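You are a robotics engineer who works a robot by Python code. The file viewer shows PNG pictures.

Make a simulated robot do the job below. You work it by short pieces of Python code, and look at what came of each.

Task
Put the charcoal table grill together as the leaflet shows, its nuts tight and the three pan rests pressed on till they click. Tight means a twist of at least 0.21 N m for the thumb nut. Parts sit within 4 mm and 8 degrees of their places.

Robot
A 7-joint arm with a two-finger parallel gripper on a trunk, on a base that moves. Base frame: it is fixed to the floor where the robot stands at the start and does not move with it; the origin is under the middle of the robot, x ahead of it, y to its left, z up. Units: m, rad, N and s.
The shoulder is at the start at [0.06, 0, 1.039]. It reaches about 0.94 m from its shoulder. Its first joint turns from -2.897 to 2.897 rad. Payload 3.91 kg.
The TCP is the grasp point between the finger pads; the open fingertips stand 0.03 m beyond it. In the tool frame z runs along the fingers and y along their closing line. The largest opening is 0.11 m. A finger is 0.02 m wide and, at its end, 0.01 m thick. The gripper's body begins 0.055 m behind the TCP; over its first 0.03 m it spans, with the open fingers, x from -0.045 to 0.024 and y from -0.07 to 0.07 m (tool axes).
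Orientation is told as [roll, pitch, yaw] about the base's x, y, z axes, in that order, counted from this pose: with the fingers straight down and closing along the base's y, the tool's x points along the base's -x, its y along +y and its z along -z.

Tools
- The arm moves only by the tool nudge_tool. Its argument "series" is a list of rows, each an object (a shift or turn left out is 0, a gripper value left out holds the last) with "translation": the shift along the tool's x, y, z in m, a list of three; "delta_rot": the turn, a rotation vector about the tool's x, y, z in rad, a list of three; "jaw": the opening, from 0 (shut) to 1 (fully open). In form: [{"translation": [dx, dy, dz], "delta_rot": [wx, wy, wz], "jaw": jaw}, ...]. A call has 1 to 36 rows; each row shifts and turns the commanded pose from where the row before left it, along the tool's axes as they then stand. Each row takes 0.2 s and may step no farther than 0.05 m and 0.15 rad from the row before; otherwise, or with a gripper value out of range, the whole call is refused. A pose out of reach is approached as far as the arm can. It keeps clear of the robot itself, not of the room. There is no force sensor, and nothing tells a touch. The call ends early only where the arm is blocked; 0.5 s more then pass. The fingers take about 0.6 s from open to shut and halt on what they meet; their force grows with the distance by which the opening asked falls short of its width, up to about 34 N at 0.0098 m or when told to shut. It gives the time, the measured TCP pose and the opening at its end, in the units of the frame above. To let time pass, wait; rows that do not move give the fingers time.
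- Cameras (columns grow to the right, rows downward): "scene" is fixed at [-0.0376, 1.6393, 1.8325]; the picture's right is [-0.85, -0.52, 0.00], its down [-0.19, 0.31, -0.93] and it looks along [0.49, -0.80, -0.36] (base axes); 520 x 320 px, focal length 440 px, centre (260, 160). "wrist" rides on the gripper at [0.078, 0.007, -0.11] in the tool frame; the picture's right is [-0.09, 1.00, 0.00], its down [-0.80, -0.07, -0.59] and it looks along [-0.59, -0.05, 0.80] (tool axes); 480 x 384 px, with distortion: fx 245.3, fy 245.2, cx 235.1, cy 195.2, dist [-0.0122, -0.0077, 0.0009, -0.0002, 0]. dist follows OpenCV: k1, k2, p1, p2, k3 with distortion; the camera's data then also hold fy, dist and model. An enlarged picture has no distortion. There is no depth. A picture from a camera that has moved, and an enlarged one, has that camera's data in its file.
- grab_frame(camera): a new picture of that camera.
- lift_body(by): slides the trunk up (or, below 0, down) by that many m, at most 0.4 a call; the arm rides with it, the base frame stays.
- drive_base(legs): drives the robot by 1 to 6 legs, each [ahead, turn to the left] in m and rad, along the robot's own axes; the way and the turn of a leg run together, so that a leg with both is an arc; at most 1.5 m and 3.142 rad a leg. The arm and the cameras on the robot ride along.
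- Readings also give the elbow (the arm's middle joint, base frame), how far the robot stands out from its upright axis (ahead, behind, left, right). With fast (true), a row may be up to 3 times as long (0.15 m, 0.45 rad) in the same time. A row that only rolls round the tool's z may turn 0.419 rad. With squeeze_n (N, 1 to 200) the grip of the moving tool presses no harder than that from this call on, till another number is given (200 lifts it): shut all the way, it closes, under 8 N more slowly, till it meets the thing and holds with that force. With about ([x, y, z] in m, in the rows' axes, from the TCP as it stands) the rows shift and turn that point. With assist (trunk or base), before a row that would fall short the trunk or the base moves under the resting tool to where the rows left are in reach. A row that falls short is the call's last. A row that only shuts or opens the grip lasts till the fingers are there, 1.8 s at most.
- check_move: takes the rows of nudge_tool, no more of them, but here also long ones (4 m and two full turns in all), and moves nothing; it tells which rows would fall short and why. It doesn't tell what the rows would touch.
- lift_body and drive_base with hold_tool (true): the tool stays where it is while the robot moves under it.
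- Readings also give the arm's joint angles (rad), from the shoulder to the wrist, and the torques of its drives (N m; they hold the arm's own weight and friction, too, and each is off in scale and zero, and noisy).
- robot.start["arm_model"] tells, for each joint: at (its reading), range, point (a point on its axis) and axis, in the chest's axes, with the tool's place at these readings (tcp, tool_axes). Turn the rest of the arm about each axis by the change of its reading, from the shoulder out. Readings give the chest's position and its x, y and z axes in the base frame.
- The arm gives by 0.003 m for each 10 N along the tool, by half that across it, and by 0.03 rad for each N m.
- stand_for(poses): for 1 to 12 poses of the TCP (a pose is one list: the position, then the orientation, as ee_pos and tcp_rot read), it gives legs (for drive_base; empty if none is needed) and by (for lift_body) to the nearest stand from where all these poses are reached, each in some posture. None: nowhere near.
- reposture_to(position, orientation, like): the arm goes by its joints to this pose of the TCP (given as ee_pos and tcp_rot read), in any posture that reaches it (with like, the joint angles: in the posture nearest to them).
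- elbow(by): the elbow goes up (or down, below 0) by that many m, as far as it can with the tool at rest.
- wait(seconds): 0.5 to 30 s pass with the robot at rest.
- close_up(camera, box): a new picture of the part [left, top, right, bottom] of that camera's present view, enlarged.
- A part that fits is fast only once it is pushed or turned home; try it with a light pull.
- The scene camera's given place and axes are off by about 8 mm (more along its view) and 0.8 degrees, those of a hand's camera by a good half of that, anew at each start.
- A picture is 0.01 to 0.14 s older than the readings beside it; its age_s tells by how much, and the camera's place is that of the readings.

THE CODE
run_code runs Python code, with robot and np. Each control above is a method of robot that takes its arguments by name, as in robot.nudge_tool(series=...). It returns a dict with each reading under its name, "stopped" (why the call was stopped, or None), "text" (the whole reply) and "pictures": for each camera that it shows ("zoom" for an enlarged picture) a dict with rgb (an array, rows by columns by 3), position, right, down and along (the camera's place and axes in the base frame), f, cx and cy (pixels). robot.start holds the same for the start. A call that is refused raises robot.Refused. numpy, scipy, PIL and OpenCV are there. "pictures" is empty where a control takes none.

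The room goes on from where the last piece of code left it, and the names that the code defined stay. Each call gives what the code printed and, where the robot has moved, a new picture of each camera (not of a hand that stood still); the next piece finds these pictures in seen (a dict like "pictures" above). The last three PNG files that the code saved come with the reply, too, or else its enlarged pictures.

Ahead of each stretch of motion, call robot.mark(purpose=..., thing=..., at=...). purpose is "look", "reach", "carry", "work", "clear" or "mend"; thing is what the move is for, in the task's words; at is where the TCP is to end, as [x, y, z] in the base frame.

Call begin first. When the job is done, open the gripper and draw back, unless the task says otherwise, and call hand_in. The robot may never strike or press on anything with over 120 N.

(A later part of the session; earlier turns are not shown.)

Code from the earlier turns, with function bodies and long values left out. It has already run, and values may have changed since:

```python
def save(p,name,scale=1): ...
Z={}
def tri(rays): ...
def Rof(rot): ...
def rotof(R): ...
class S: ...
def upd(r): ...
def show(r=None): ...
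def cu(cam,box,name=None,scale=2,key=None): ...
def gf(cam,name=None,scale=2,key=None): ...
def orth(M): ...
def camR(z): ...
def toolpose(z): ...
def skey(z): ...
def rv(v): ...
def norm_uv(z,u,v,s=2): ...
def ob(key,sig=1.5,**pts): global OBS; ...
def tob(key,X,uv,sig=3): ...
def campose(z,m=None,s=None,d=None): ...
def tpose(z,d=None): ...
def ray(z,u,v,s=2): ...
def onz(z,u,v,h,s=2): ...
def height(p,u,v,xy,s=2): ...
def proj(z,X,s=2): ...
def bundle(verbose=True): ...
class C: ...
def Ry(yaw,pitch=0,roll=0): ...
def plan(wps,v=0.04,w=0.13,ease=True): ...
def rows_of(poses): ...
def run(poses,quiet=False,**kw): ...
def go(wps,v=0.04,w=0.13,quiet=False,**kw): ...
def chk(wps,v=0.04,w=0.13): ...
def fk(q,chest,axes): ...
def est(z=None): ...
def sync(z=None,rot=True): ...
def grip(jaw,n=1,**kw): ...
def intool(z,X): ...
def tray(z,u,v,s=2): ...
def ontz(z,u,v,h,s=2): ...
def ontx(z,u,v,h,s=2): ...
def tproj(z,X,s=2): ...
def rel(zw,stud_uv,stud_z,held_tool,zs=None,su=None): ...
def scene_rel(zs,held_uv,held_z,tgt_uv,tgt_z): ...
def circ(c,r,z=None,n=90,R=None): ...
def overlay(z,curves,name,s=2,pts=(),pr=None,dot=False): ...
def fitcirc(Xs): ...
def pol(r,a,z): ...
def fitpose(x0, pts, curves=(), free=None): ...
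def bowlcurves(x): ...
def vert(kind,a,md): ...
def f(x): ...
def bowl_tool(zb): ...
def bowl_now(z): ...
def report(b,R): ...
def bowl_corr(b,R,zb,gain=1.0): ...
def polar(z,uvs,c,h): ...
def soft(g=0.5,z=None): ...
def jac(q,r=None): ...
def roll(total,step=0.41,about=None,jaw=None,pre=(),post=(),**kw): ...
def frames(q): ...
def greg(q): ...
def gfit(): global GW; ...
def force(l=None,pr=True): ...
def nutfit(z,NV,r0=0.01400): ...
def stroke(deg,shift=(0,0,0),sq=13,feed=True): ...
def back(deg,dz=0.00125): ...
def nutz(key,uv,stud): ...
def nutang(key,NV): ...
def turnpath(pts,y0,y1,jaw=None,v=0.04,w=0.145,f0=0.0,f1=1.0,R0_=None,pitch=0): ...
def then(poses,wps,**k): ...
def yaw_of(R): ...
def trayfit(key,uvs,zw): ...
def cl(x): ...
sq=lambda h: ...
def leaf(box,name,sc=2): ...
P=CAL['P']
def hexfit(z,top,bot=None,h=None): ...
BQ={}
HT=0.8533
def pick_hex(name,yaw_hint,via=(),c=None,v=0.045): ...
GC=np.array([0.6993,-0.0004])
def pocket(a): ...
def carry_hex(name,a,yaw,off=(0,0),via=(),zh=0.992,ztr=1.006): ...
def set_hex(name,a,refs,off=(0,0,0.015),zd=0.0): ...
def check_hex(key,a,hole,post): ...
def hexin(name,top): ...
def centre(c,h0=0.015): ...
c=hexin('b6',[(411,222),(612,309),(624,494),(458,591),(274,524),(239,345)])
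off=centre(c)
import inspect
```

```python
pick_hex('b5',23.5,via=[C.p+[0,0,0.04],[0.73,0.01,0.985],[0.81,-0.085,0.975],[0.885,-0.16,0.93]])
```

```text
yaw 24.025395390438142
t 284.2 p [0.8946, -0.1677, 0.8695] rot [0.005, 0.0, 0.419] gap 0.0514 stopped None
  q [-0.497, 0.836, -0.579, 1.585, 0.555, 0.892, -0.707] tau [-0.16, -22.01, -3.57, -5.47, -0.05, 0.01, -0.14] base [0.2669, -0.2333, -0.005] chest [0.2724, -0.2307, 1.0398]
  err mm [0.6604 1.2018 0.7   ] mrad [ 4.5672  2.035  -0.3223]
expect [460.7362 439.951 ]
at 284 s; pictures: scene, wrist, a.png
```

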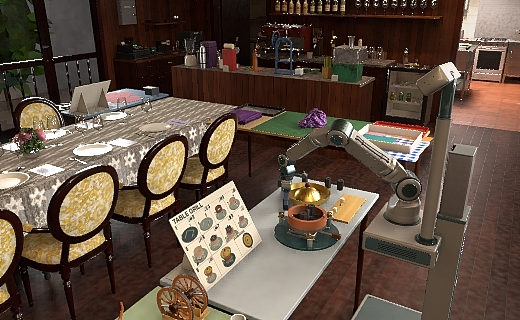

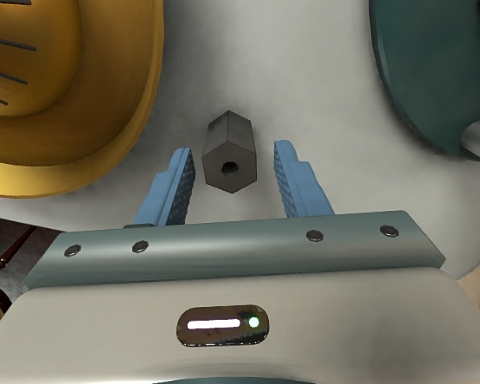

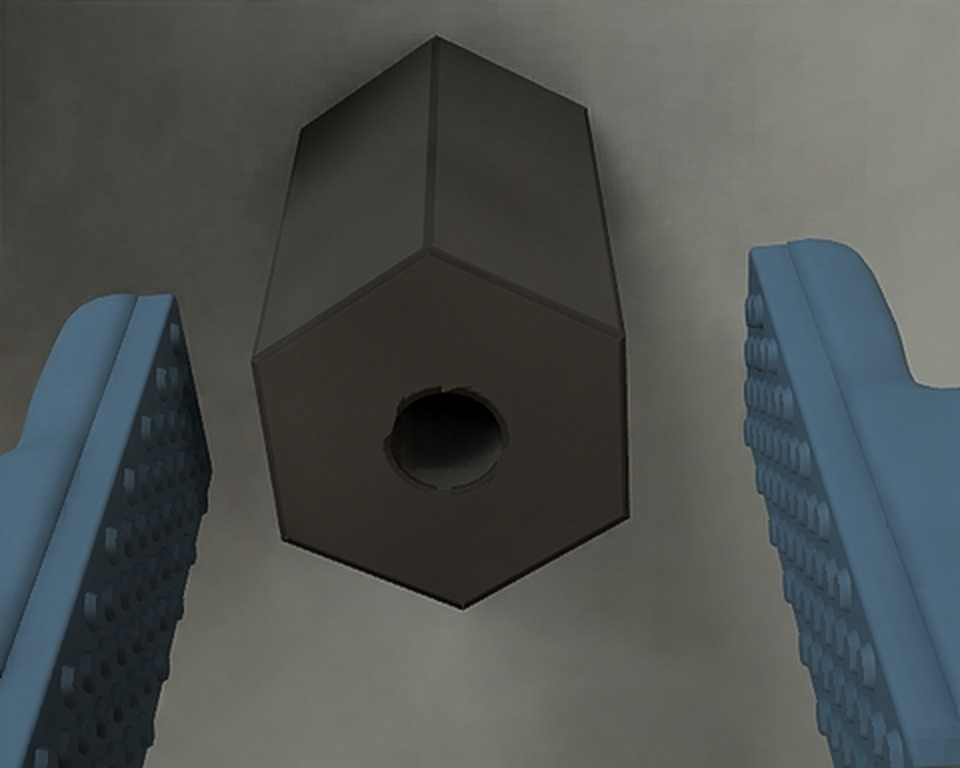

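```python
c=hexin('b5',[(430,246),(625,336),(630,517),(464,609),(282,540),(252,360)])
off=centre(c); print(off)
carry_hex('b5',150,60,off=off,via=[[0.87,-0.15,0.97]])
```

```text
in tool [-0.     -0.0019] 0.017 0.0169 twist 0.7
[0.    0.    0.015]
t 286.6 p [0.8958, -0.1704, 0.8672] rot [0.005, 0.0, 0.419] gap 0.0314 stopped None
  q [-0.492, 0.843, -0.576, 1.58, 0.555, 0.89, -0.709] tau [-0.47, -22.38, -3.79, -5.83, -0.13, 0.15, -0.04] base [0.2669, -0.2333, -0.005] chest [0.2723, -0.2307, 1.0398]
t 289.5 p [0.6578, 0.0216, 0.9929] rot [0.005, 0.004, 1.065] gap 0.0313 stopped None
  q [-1.117, 0.271, -0.524, 2.053, 0.18, 0.867, -0.578] tau [0.02, -12.98, -0.55, -6.7, 0.05, 0.12, -0.15] base [0.2669, -0.2333, -0.005] chest [0.2716, -0.2319, 1.04]
  err mm [-1.1128 -0.0198  0.9   ] mrad [-1.0976  6.3084 -6.6421]
held centre by reading [-0.0016  0.    ]
at 289 s; pictures: scene, wrist, a.png, b.png
```

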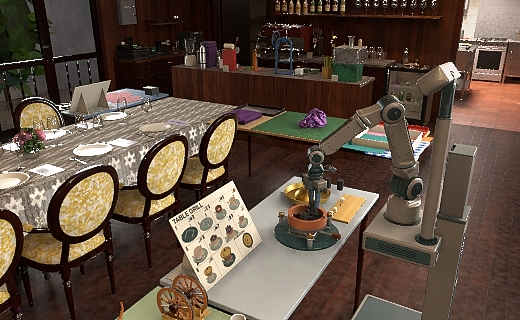

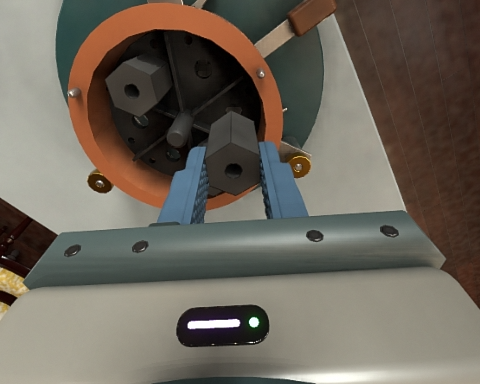

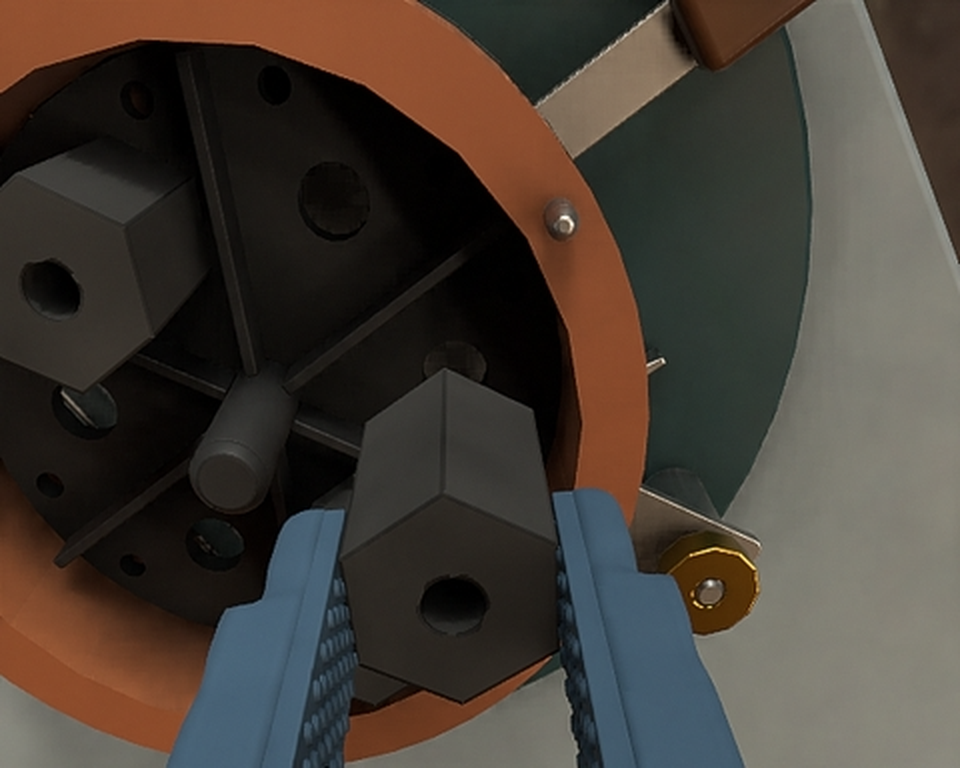

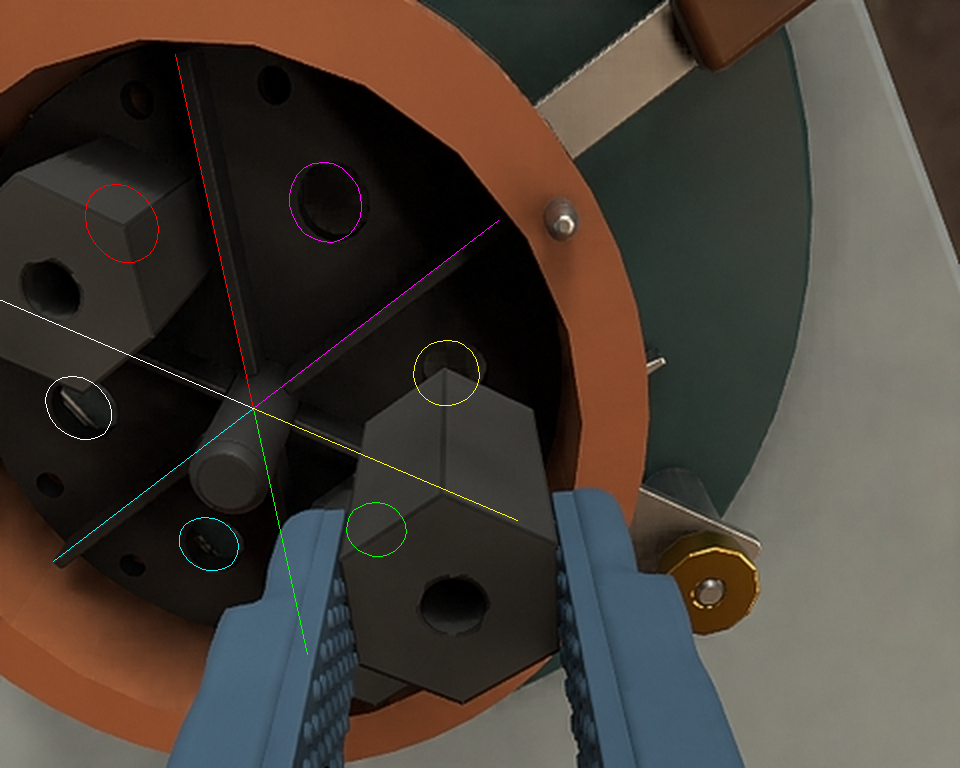

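```python
set_hex('b5',150,{210:(334,201),150:(455,372),330:(84,407),30:(215,544)},off=off,zd=0.0013)
```

```text
correction mm [-0.0204  0.6257]
t 290.9 p [0.6598, 0.0235, 0.937] rot [0.002, -0.002, 1.066] gap 0.0313 stopped None
  q [-1.063, 0.37, -0.469, 2.105, 0.257, 0.717, -0.642] tau [-0.76, -14.62, -1.22, -5.66, -0.09, 0.06, -0.12] base [0.2669, -0.2333, -0.005] chest [0.2716, -0.2315, 1.04]
  err mm [0.9077 1.2545 0.6761] mrad [ 2.7156  0.7909 -5.6302]
  force by hand ~ [-0.4  0.4  0.9] j7 twist -0.02 res [-0.51 -0.23 -0.27 -0.21 -0.08  0.02 -0.02]
t 291.7 p [0.6598, 0.0236, 0.9369] rot [0.002, -0.002, 1.066] gap 0.0423 stopped None
  q [-1.063, 0.372, -0.469, 2.105, 0.257, 0.717, -0.642] tau [-0.13, -14.02, -1.1, -5.38, -0.05, 0.03, -0.14] base [0.2669, -0.2333, -0.005] chest [0.2715, -0.2316, 1.04]
at 292 s; pictures: scene, wrist, a.png, b.png
```

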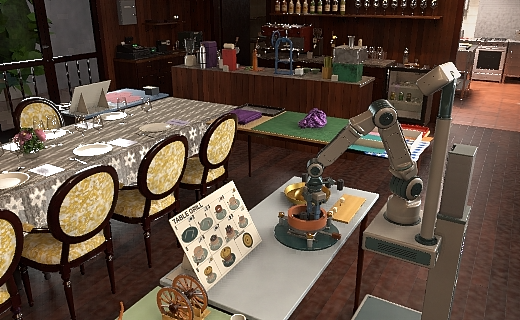

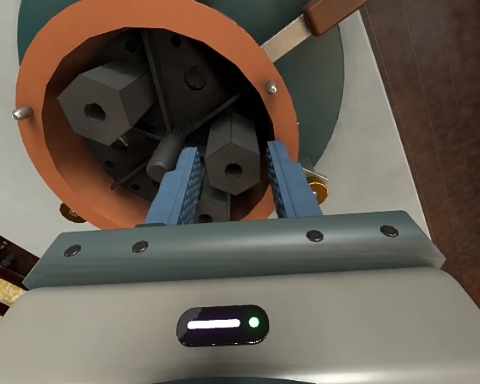

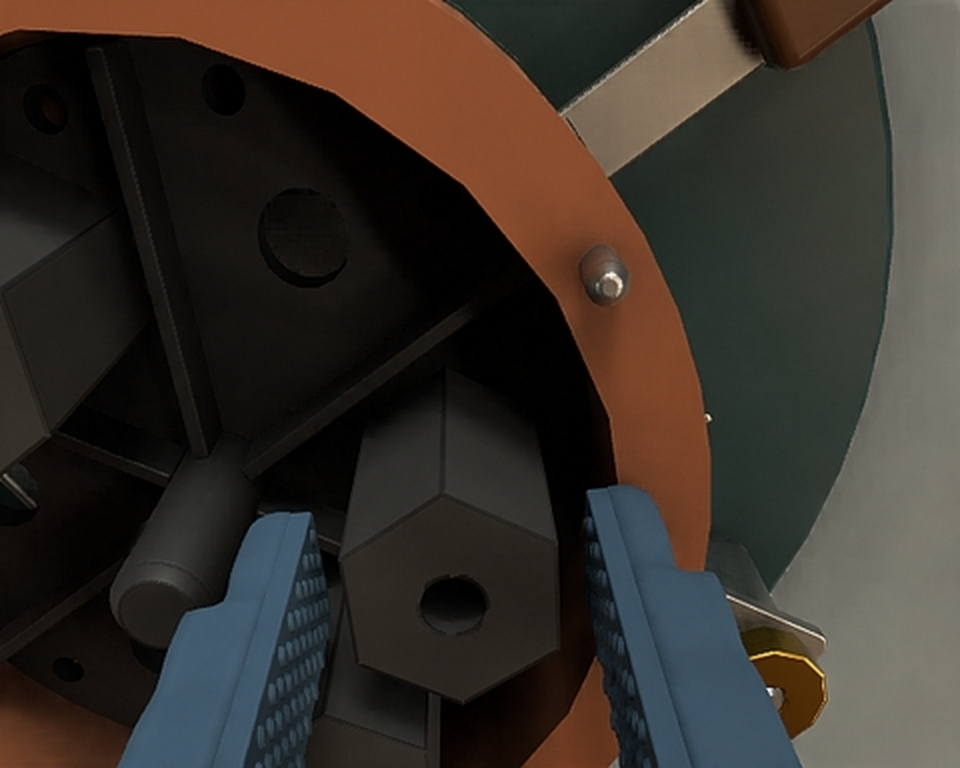

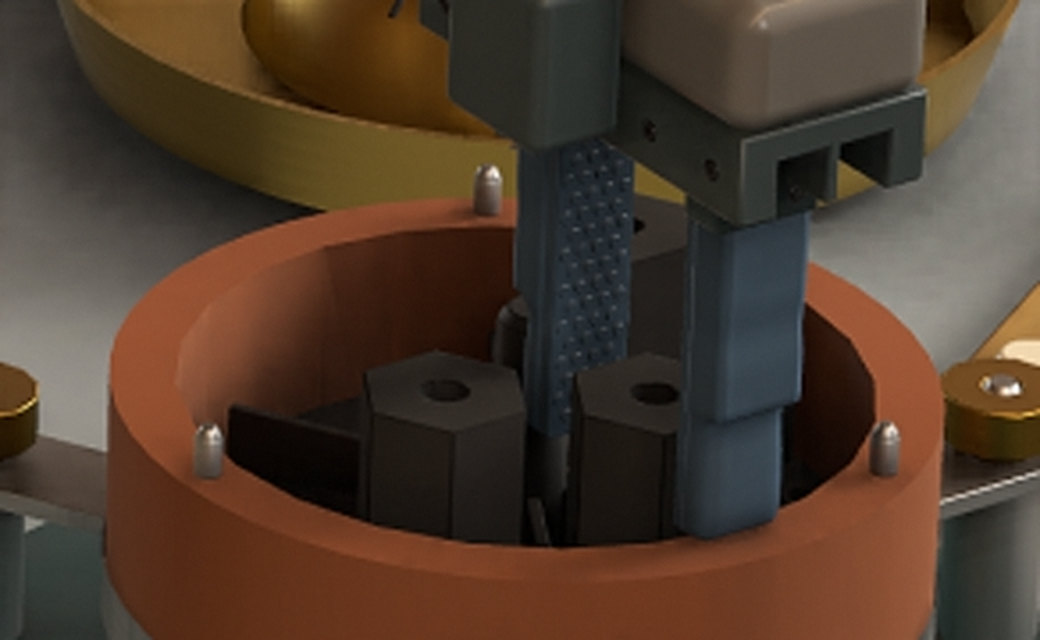

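```python
check_hex('wd_b5',150,(453,604),(153,614))
pick_hex('b2',64.7,via=[C.p+[0,0,0.04],[0.675,-0.02,0.988],[0.71,-0.14,0.985],[0.81,-0.50,0.935]])
```

```text
offset from place mm [1.8263 1.882 ]
yaw 64.69381115475394
t 297.0 p [0.8208, -0.5351, 0.8691] rot [0.007, 0.002, 1.127] gap 0.0514 stopped None
  q [0.204, 0.848, -0.531, 1.539, 0.504, 0.901, -2.037] tau [-0.01, -22.49, -3.32, -5.33, -0.05, 0.03, -0.14] base [0.2669, -0.2333, -0.005] chest [0.2723, -0.2318, 1.0407]
  err mm [ 0.4504 -0.642   0.3   ] mrad [ 1.1917  7.1819 -2.127 ]
expect [478.1129 447.0918]
at 297 s; pictures: scene, wrist, a.png
```

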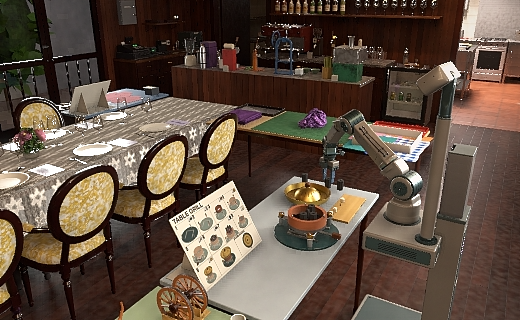

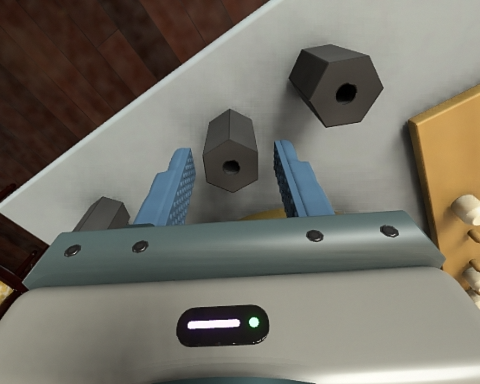

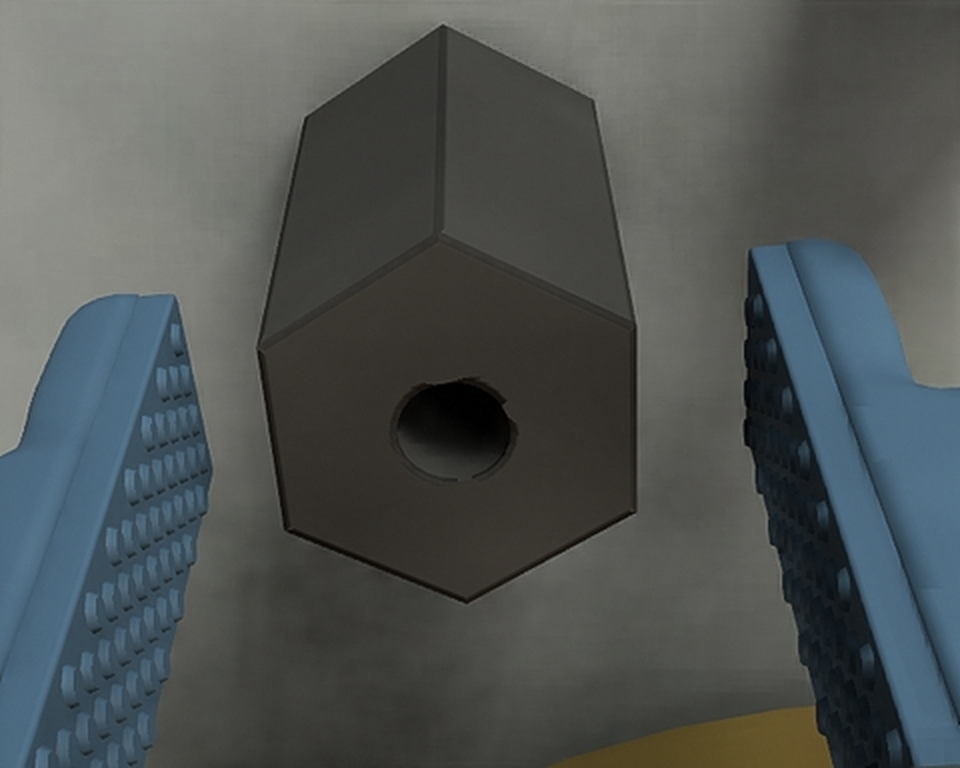

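```python
c=hexin('b2',[(439,233),(636,327),(637,513),(467,603),(286,530),(257,348)])
off=centre(c); print(off)
carry_hex('b2',330,60,off=off,via=[[0.815,-0.51,0.955],[0.79,-0.38,0.985]])
```

```text
in tool [ 0.0014 -0.0011] 0.0161 0.0161 twist 1.5
[0.    0.    0.015]
t 298.8 p [0.8219, -0.5355, 0.868] rot [0.007, 0.002, 1.127] gap 0.0315 stopped None
  q [0.208, 0.852, -0.529, 1.534, 0.504, 0.901, -2.037] tau [-0.4, -21.87, -3.28, -5.8, -0.06, 0.0, -0.08] base [0.2669, -0.2333, -0.005] chest [0.2723, -0.2318, 1.0407]
t 303.0 p [0.741, -0.0222, 0.9928] rot [0.003, 0.0, 1.07] gap 0.0315 stopped None
  q [-0.939, 0.386, -0.571, 1.902, 0.262, 0.929, -0.831] tau [0.26, -15.01, -1.83, -6.98, -0.04, 0.12, -0.15] base [0.2669, -0.2333, -0.005] chest [0.2715, -0.2321, 1.0399]
  err mm [1.3128 0.2198 0.8   ] mrad [ 1.4382  2.6328 -1.6322]
held centre by reading [ 0.001 -0.   ]
at 303 s; pictures: scene, wrist, a.png, b.png
```

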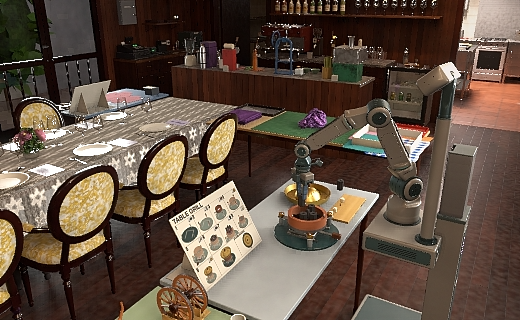

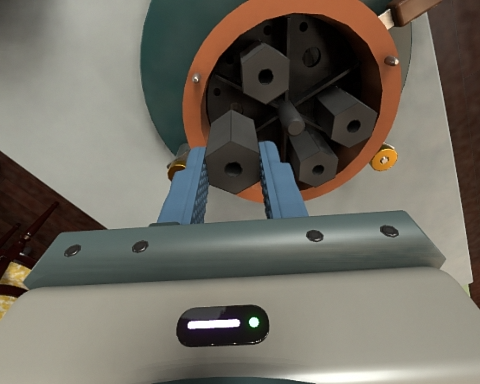

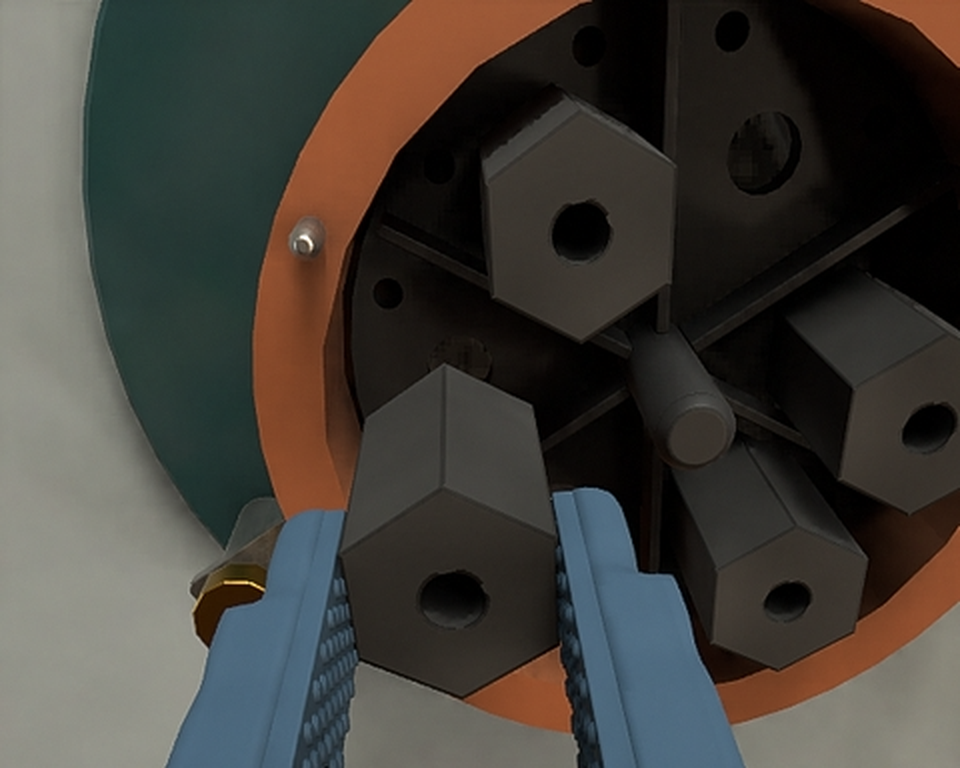

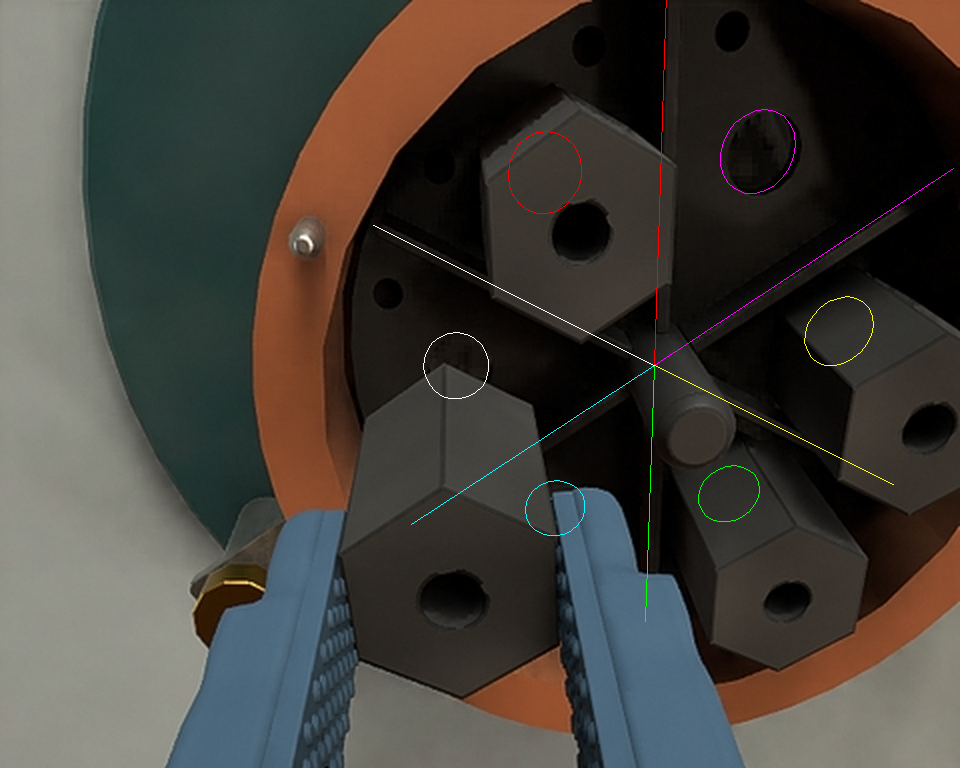

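```python
z=Z['wh_b2']
print('grate refs',[(b,((onz(z,*uv,0.8672)[:2]-pocket(b))*1000).round(1)) for b,uv in {210:(765,152),330:(461,368)}.items()])
print('grate refs',[(b,((onz(z,*uv,0.866)[:2]-pocket(b))*1000).round(1)) for b,uv in {210:(765,152),330:(461,368)}.items()])
print('post',((onz(z,697,435,0.9222)[:2]-GC)*1000).round(1))
for b,uv in {270:(582,232),150:(930,427),90:(787,600)}.items(): print(b,((onz(z,*uv,0.9222)[:2]-pocket(b))*1000).round(1))
for q,uv in {'q2':(304,244)}.items(): print(q,((onz(z,*uv,0.9148)-P[q])*1000).round(1))
z2=cu('wrist',[240,0,420,190],'a.png',key='wh_b2b')
```

```text
grate refs [(210, array([-1.1,  0.5])), (330, array([-1. ,  0.6]))]
grate refs [(210, array([-1.3,  0.8])), (330, array([-0.8,  0.9]))]
post [-0.8  0.3]
270 [-1.   2.2]
150 [1.2 1.9]
90 [-0.  -0.9]
q2 [0.5 0.8 0.1]
at 303 s; pictures: a.png
```

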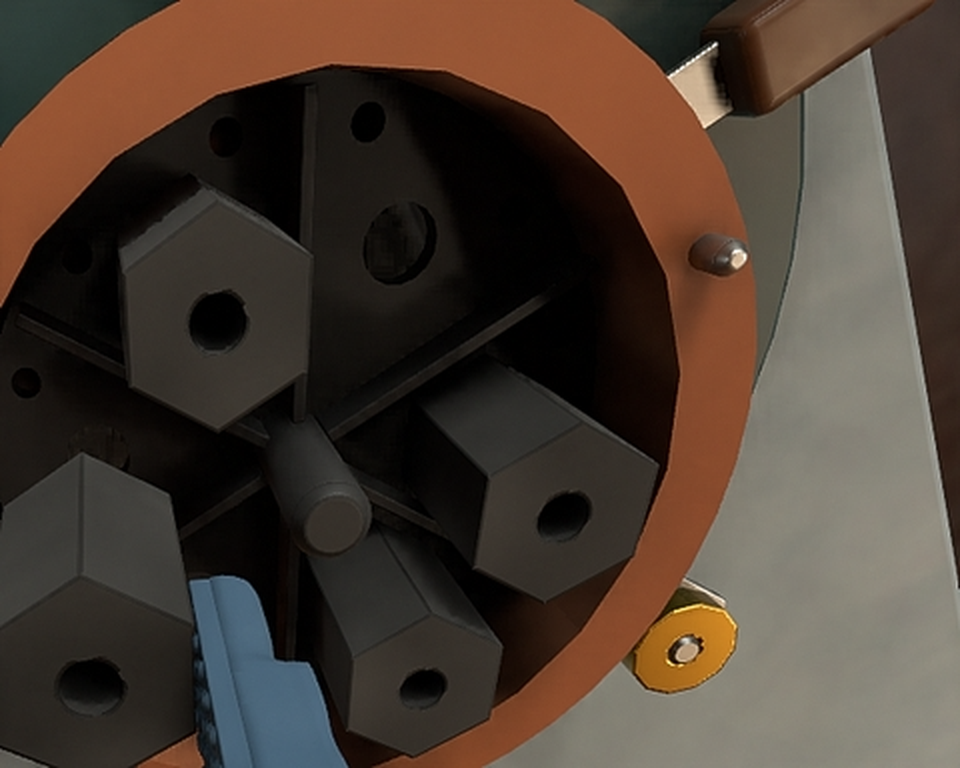

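```python
def set_hex(name,a,refs,off=(0,0,0.015),zd=0.0013,post=None):
    z=Z['wh_'+name]; p,R=tpose(z)
    es=[onz(z,*uv,0.8672)[:2]-pocket(b) for b,uv in refs.items()]
    if post is not None: es.append(onz(z,*post,0.9222)[:2]-GC)
    e=np.mean(es,0); tgt=pocket(a)+e
    d=tgt-(p+R@np.array([off[0],off[1],0.07]))[:2]; print('e',e*1000,'correction mm',d*1000)
    assert np.linalg.norm(d)<0.005
    zt=C.p[2]-(p[2]-(0.866+off[2]+0.055))+zd
    q=np.r_[C.p[:2]+d,zt]
    go([(q+[0,0,0.03],None,None,0.018),(q+[0,0,0.005],None,None,0.013)],quiet=True)
    d2=tgt-(S.p+S.R@np.array([off[0],off[1],0.07]))[:2]; print('trim mm',d2*1000)
    q[:2]+=0.7*np.clip(d2,-0.003,0.003)
    go([(q,None,None,0.003)]); force()
    robot.mark(purpose='clear',thing='briquette',at=(q+[0,0,0.04]).tolist())
    grip(0.385)
    cu('wrist',[120,20,360,212],'a.png',key='wd_'+name); cu('scene',[288,195,326,225],'b.png',key='sd_'+name)
set_hex('b2',330,{210:(765,152),330:(461,368)},off=np.array([0.0003,0,0.015]),post=(697,435))
```

```text
e [-0.9747  0.4549] correction mm [-1.8535  0.7567]
trim mm [-0.6592 -2.1026]
t 304.9 p [0.7392, -0.0219, 0.9377] rot [0.003, 0.0, 1.07] gap 0.0315 stopped None
  q [-0.894, 0.468, -0.515, 1.963, 0.323, 0.792, -0.878] tau [-0.56, -15.19, -1.84, -4.91, -0.04, 0.1, -0.12] base [0.2669, -0.2333, -0.005] chest [0.2714, -0.2322, 1.0399]
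  err mm [1.8278 1.235  1.6926] mrad [ 1.4382  2.6328 -1.6322]
  force by hand ~ [-0.5 -0.1 -2.1] j7 twist -0.02 res [-0.31  1.04 -0.25  0.79 -0.02  0.07 -0.02]
t 305.6 p [0.7384, -0.0204, 0.9369] rot [0.002, 0.0, 1.069] gap 0.0422 stopped None
  q [-0.895, 0.469, -0.517, 1.963, 0.321, 0.789, -0.876] tau [-0.61, -15.37, -1.33, -5.1, -0.02, 0.06, -0.14] base [0.2669, -0.2333, -0.005] chest [0.2714, -0.2322, 1.0399]
at 306 s; pictures: scene, wrist, a.png, b.png
```

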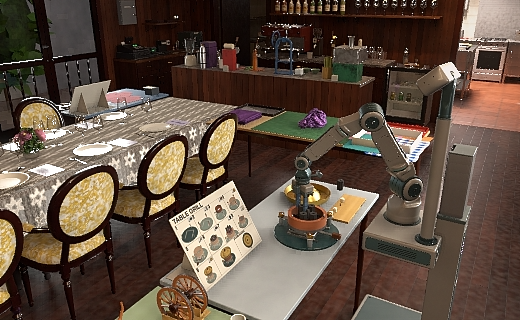

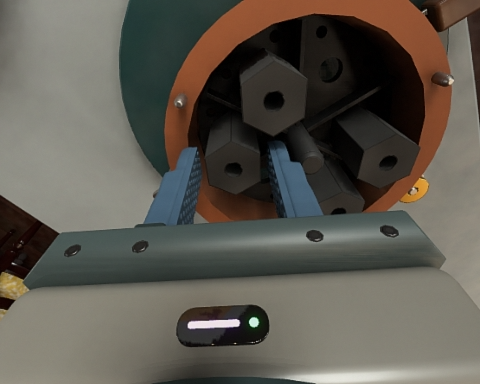

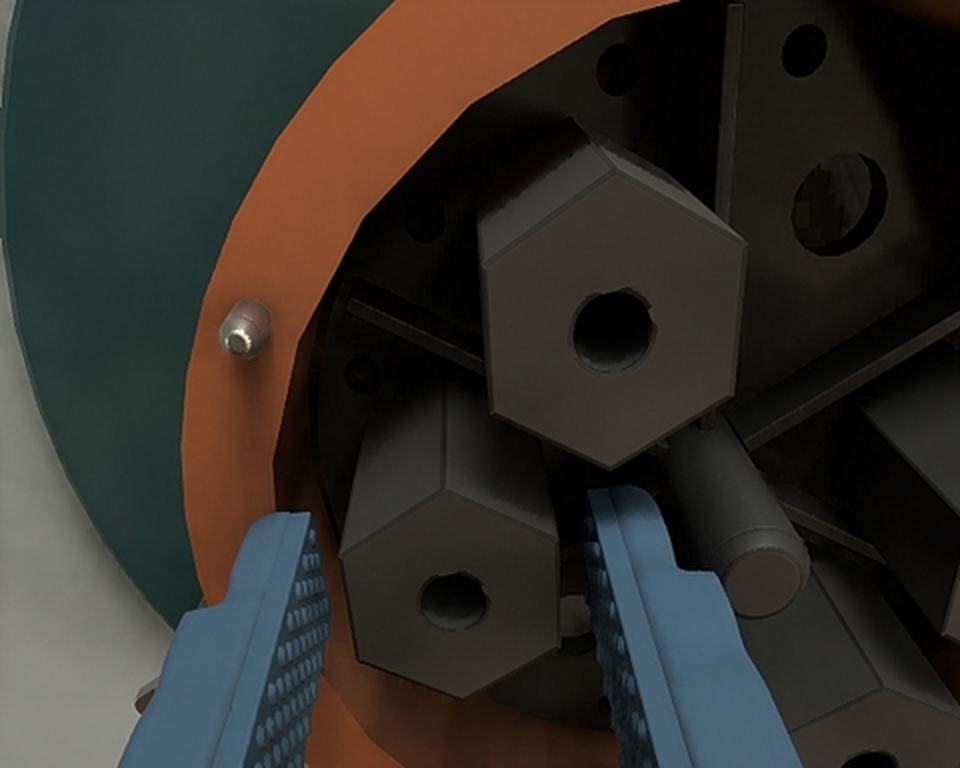

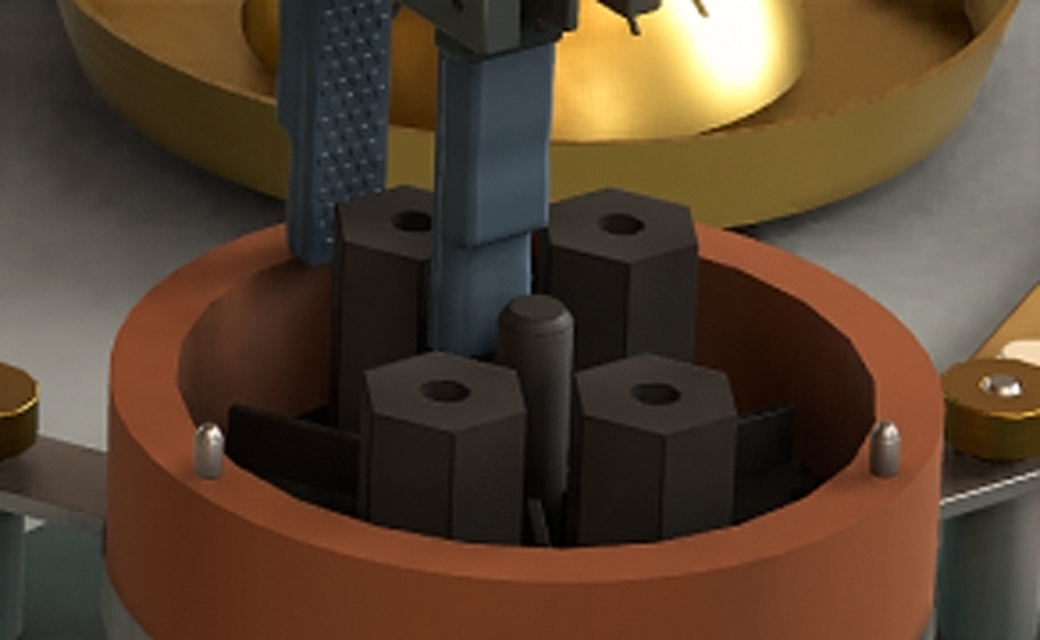

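```python
check_hex('wd_b2',330,(454,601),(763,581))
pick_hex('b3',-21.4,via=[C.p+[0,0,0.04],[0.74,-0.06,0.988],[0.742,-0.16,0.98],[0.749,-0.50,0.935]])
```

```text
offset from place mm [-0.3089 -0.6215]
yaw -21.3951775515348
t 310.4 p [0.7482, -0.5413, 0.8682] rot [-0.001, 0.003, -0.374] gap 0.0513 stopped None
  q [0.087, 0.819, -0.77, 1.773, 0.73, 0.864, -0.829] tau [-0.12, -18.9, -4.21, -4.99, 0.07, -0.06, -0.11] base [0.2669, -0.2333, -0.005] chest [0.2721, -0.2311, 1.0395]
  err mm [-1.3149  0.5883 -0.6   ] mrad [ 0.1642  3.158  -0.5822]
expect [471.7194 463.4932]
at 310 s; pictures: scene, wrist, a.png
```

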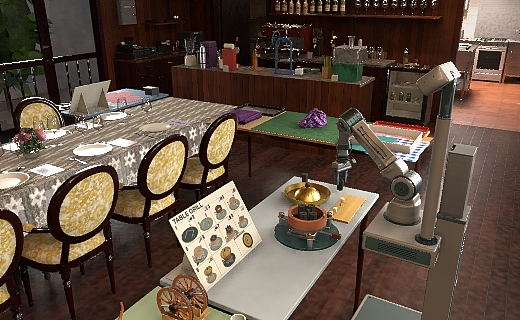

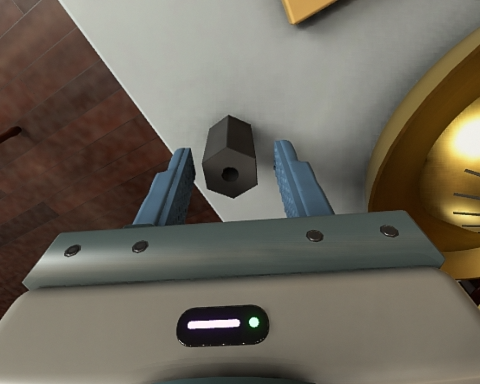

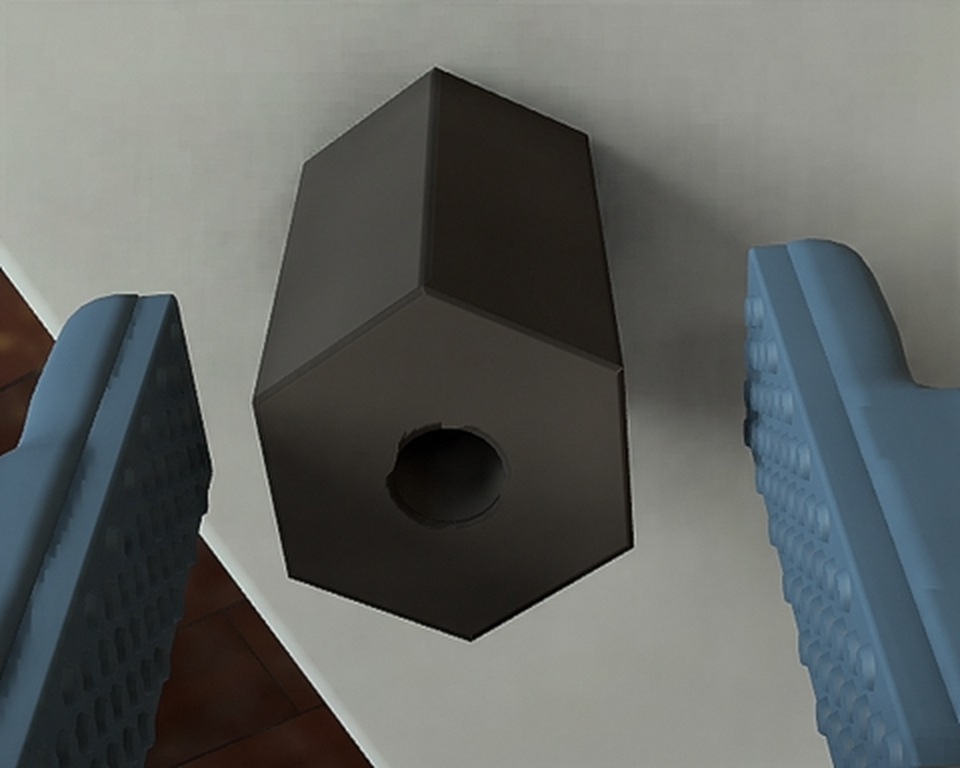

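```python
gf('wrist','c.png',key='wf_b3')
c=hexin('b3',[(424,286),(624,368),(634,546),(471,641),(289,577),(253,401)])
off=centre(c); print(off)
carry_hex('b3',210,-60,off=off,via=[[0.742,-0.50,0.955],[0.72,-0.38,0.98]])
```

```text
in tool [-0.0027 -0.0019] 0.0155 0.0152 twist -1.0
[0.    0.    0.015]
t 312.3 p [0.7504, -0.5443, 0.8683] rot [-0.001, 0.003, -0.374] gap 0.0314 stopped None
  q [0.094, 0.824, -0.768, 1.761, 0.73, 0.869, -0.826] tau [-0.48, -20.04, -4.9, -5.14, -0.12, 0.14, -0.08] base [0.2669, -0.2333, -0.005] chest [0.2722, -0.2311, 1.0395]
t 316.8 p [0.6611, -0.0242, 0.9929] rot [-0.002, -0.002, -1.021] gap 0.0313 stopped None
  q [-1.681, 0.571, -1.401, 2.133, 0.672, 1.018, 0.93] tau [-0.28, -11.09, -4.92, -5.45, -0.12, 0.06, -0.11] base [0.2669, -0.2333, -0.005] chest [0.2718, -0.2316, 1.0405]
  err mm [1.0633 0.1664 0.9   ] mrad [-2.7497  0.6627  1.7609]
held centre by reading [0.0006 0.0001]
at 317 s; pictures: scene, wrist, c.png, a.png, b.png
```

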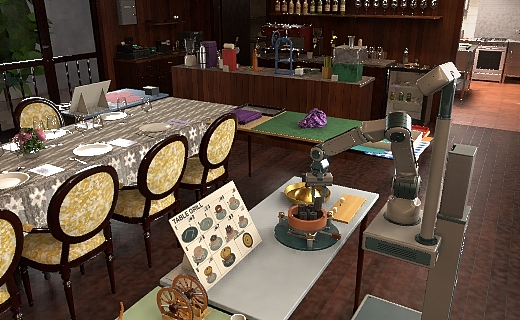

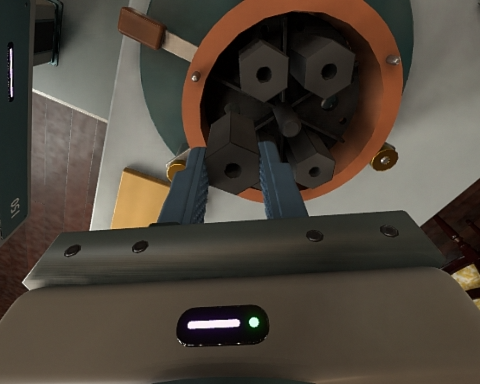

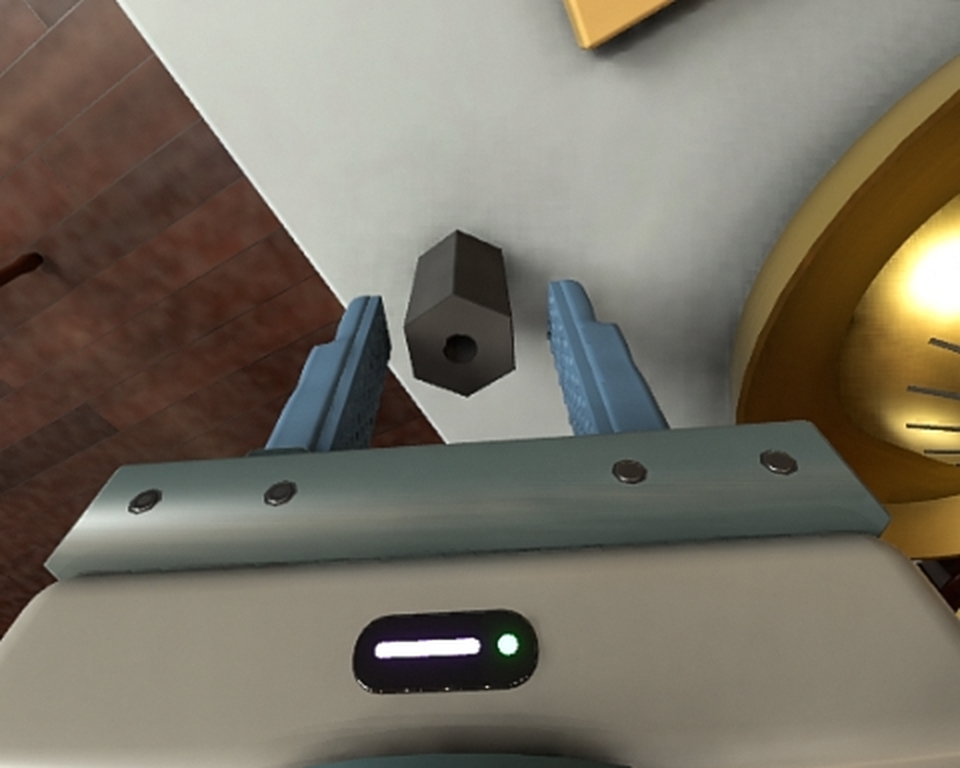

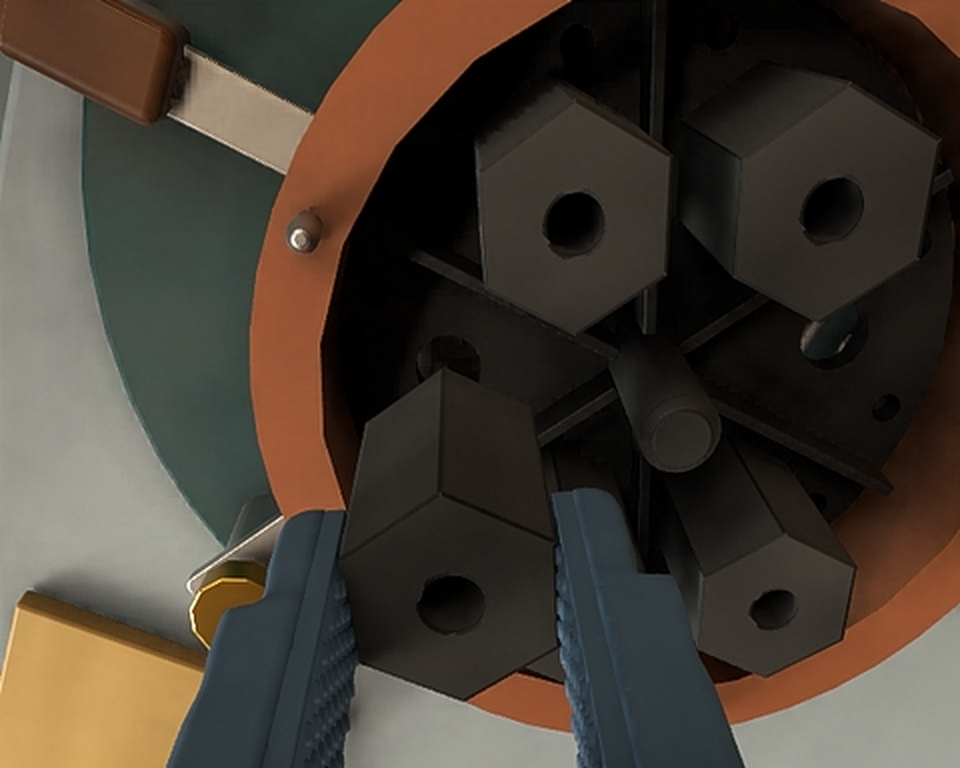

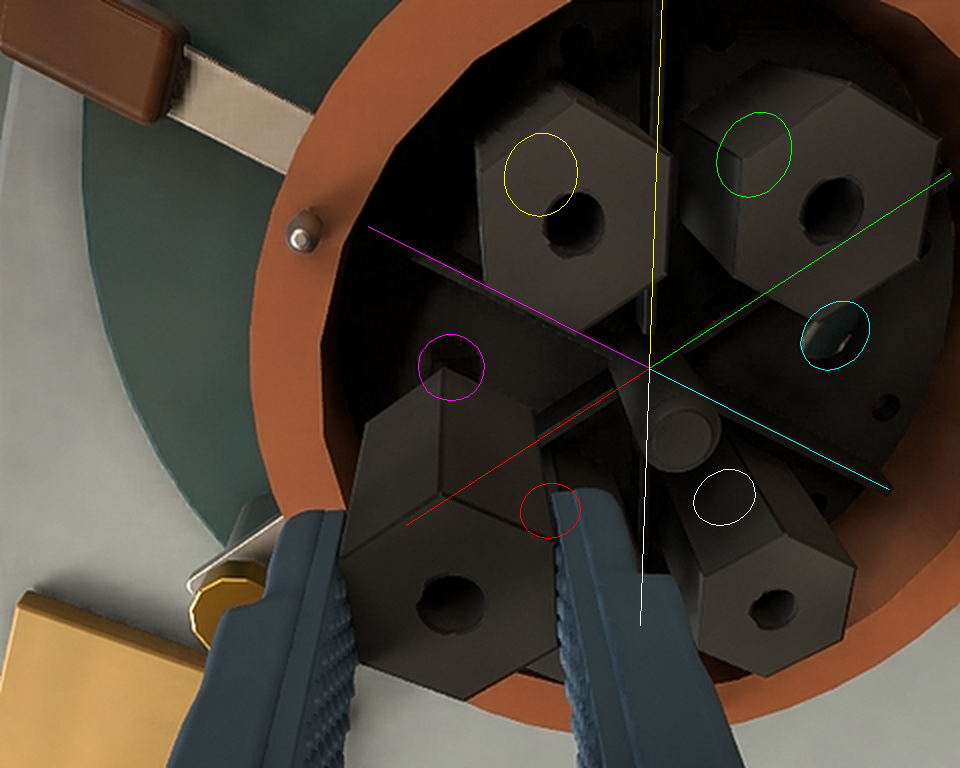

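```python
z=Z['wh_b3']
e=onz(z,681,437,0.9222)[:2]-GC
for b,uv in {150:(574,224),90:(832,209),330:(774,609)}.items(): print(b,((onz(z,*uv,0.9222)[:2]-pocket(b)-e)*1000).round(1))
print('q3',((onz(z,301,239,0.9148)-P['q3'])*1000).round(1))
set_hex('b3',210,{210:(449,367),30:(834,335)},off=np.array([0,0,0.015]),post=(681,437))
```

```text
150 [2.6 1.1]
90 [ 1.2 -1.3]
330 [-0.1 -1.1]
q3 [-0.1  0.3  0.2]
e [-1.0424  0.2739] correction mm [-1.6775  0.2112]
trim mm [-1.073  -1.0441]
t 318.9 p [0.6596, -0.0247, 0.939] rot [-0.003, -0.002, -1.021] gap 0.0313 stopped None
  q [-1.573, 0.623, -1.25, 2.196, 0.782, 0.897, 0.85] tau [0.01, -12.09, -4.53, -4.99, 0.05, 0.02, -0.12] base [0.2669, -0.2333, -0.005] chest [0.2718, -0.2316, 1.0405]
  err mm [1.9919 0.1861 2.0874] mrad [-3.2715  1.5158  1.7599]
  force by hand ~ [ 0.8  0.1 -0.3] j7 twist -0.02 res [ 0.26  0.25  0.02 -0.38  0.01 -0.01 -0.02]
t 319.4 p [0.6596, -0.0243, 0.9387] rot [-0.003, -0.002, -1.021] gap 0.0423 stopped None
  q [-1.571, 0.623, -1.248, 2.196, 0.784, 0.897, 0.85] tau [-0.4, -11.97, -4.74, -4.97, -0.06, 0.06, -0.11] base [0.2669, -0.2333, -0.005] chest [0.2717, -0.2316, 1.0406]
at 319 s; pictures: scene, wrist, a.png, b.png
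```

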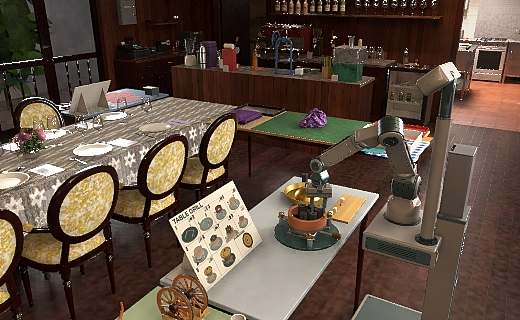

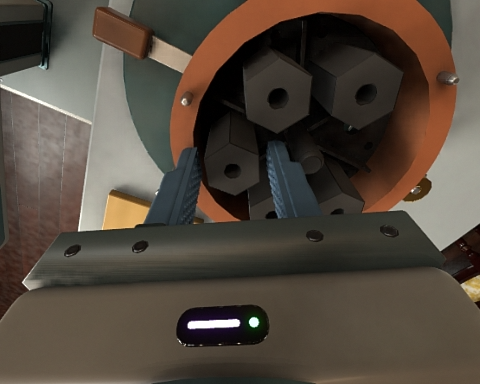

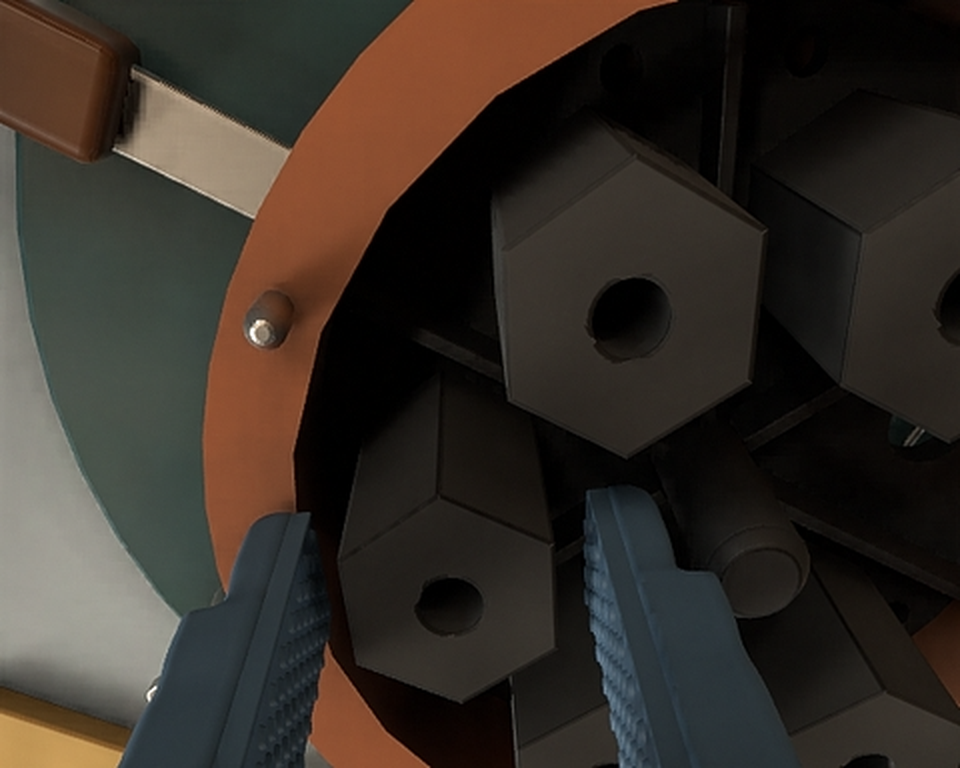

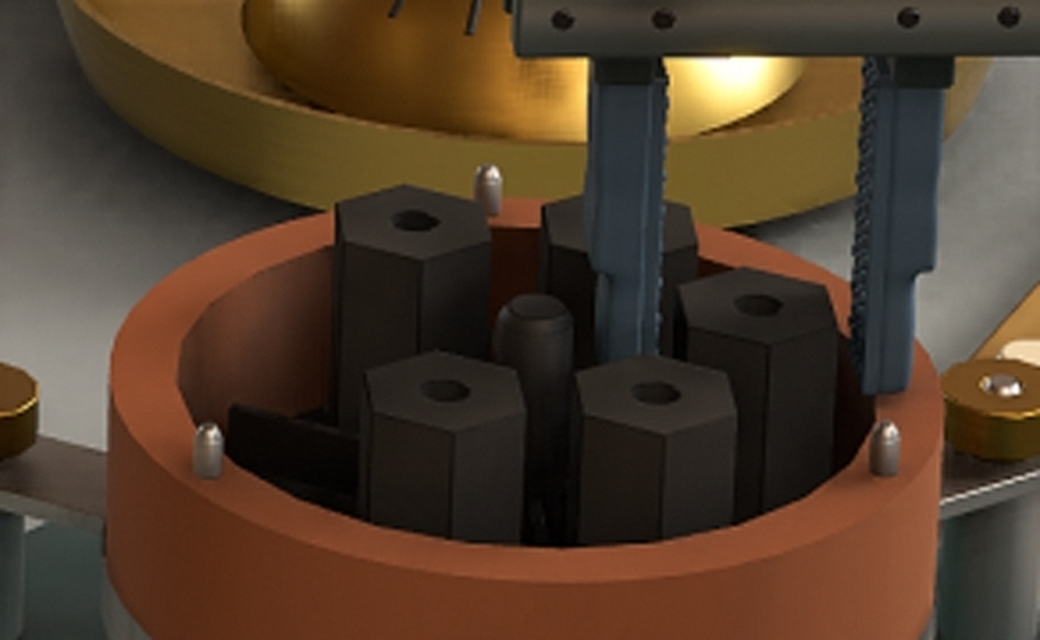

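```python
check_hex('wd_b3',210,(450,605),(761,581))
c=BQ['b1'][0]
ps=turnpath([C.p+[0,0,0.04],[0.68,-0.06,0.988],[0.74,-0.16,0.98],[0.94,-0.49,0.94],[c[0],c[1],0.905]],yaw_of(C.R),np.radians(-53),jaw=0.47,v=0.045)
ps=then(ps,[([c[0],c[1],HT+0.0155],None,None,0.013)])
r=robot.check_move(series=rows_of(ps)); print(r['text'][:800])
```

```text
offset from place mm [-0.5554 -0.612 ]
every row is in reach
at 319 s; pictures: scene, wrist
```

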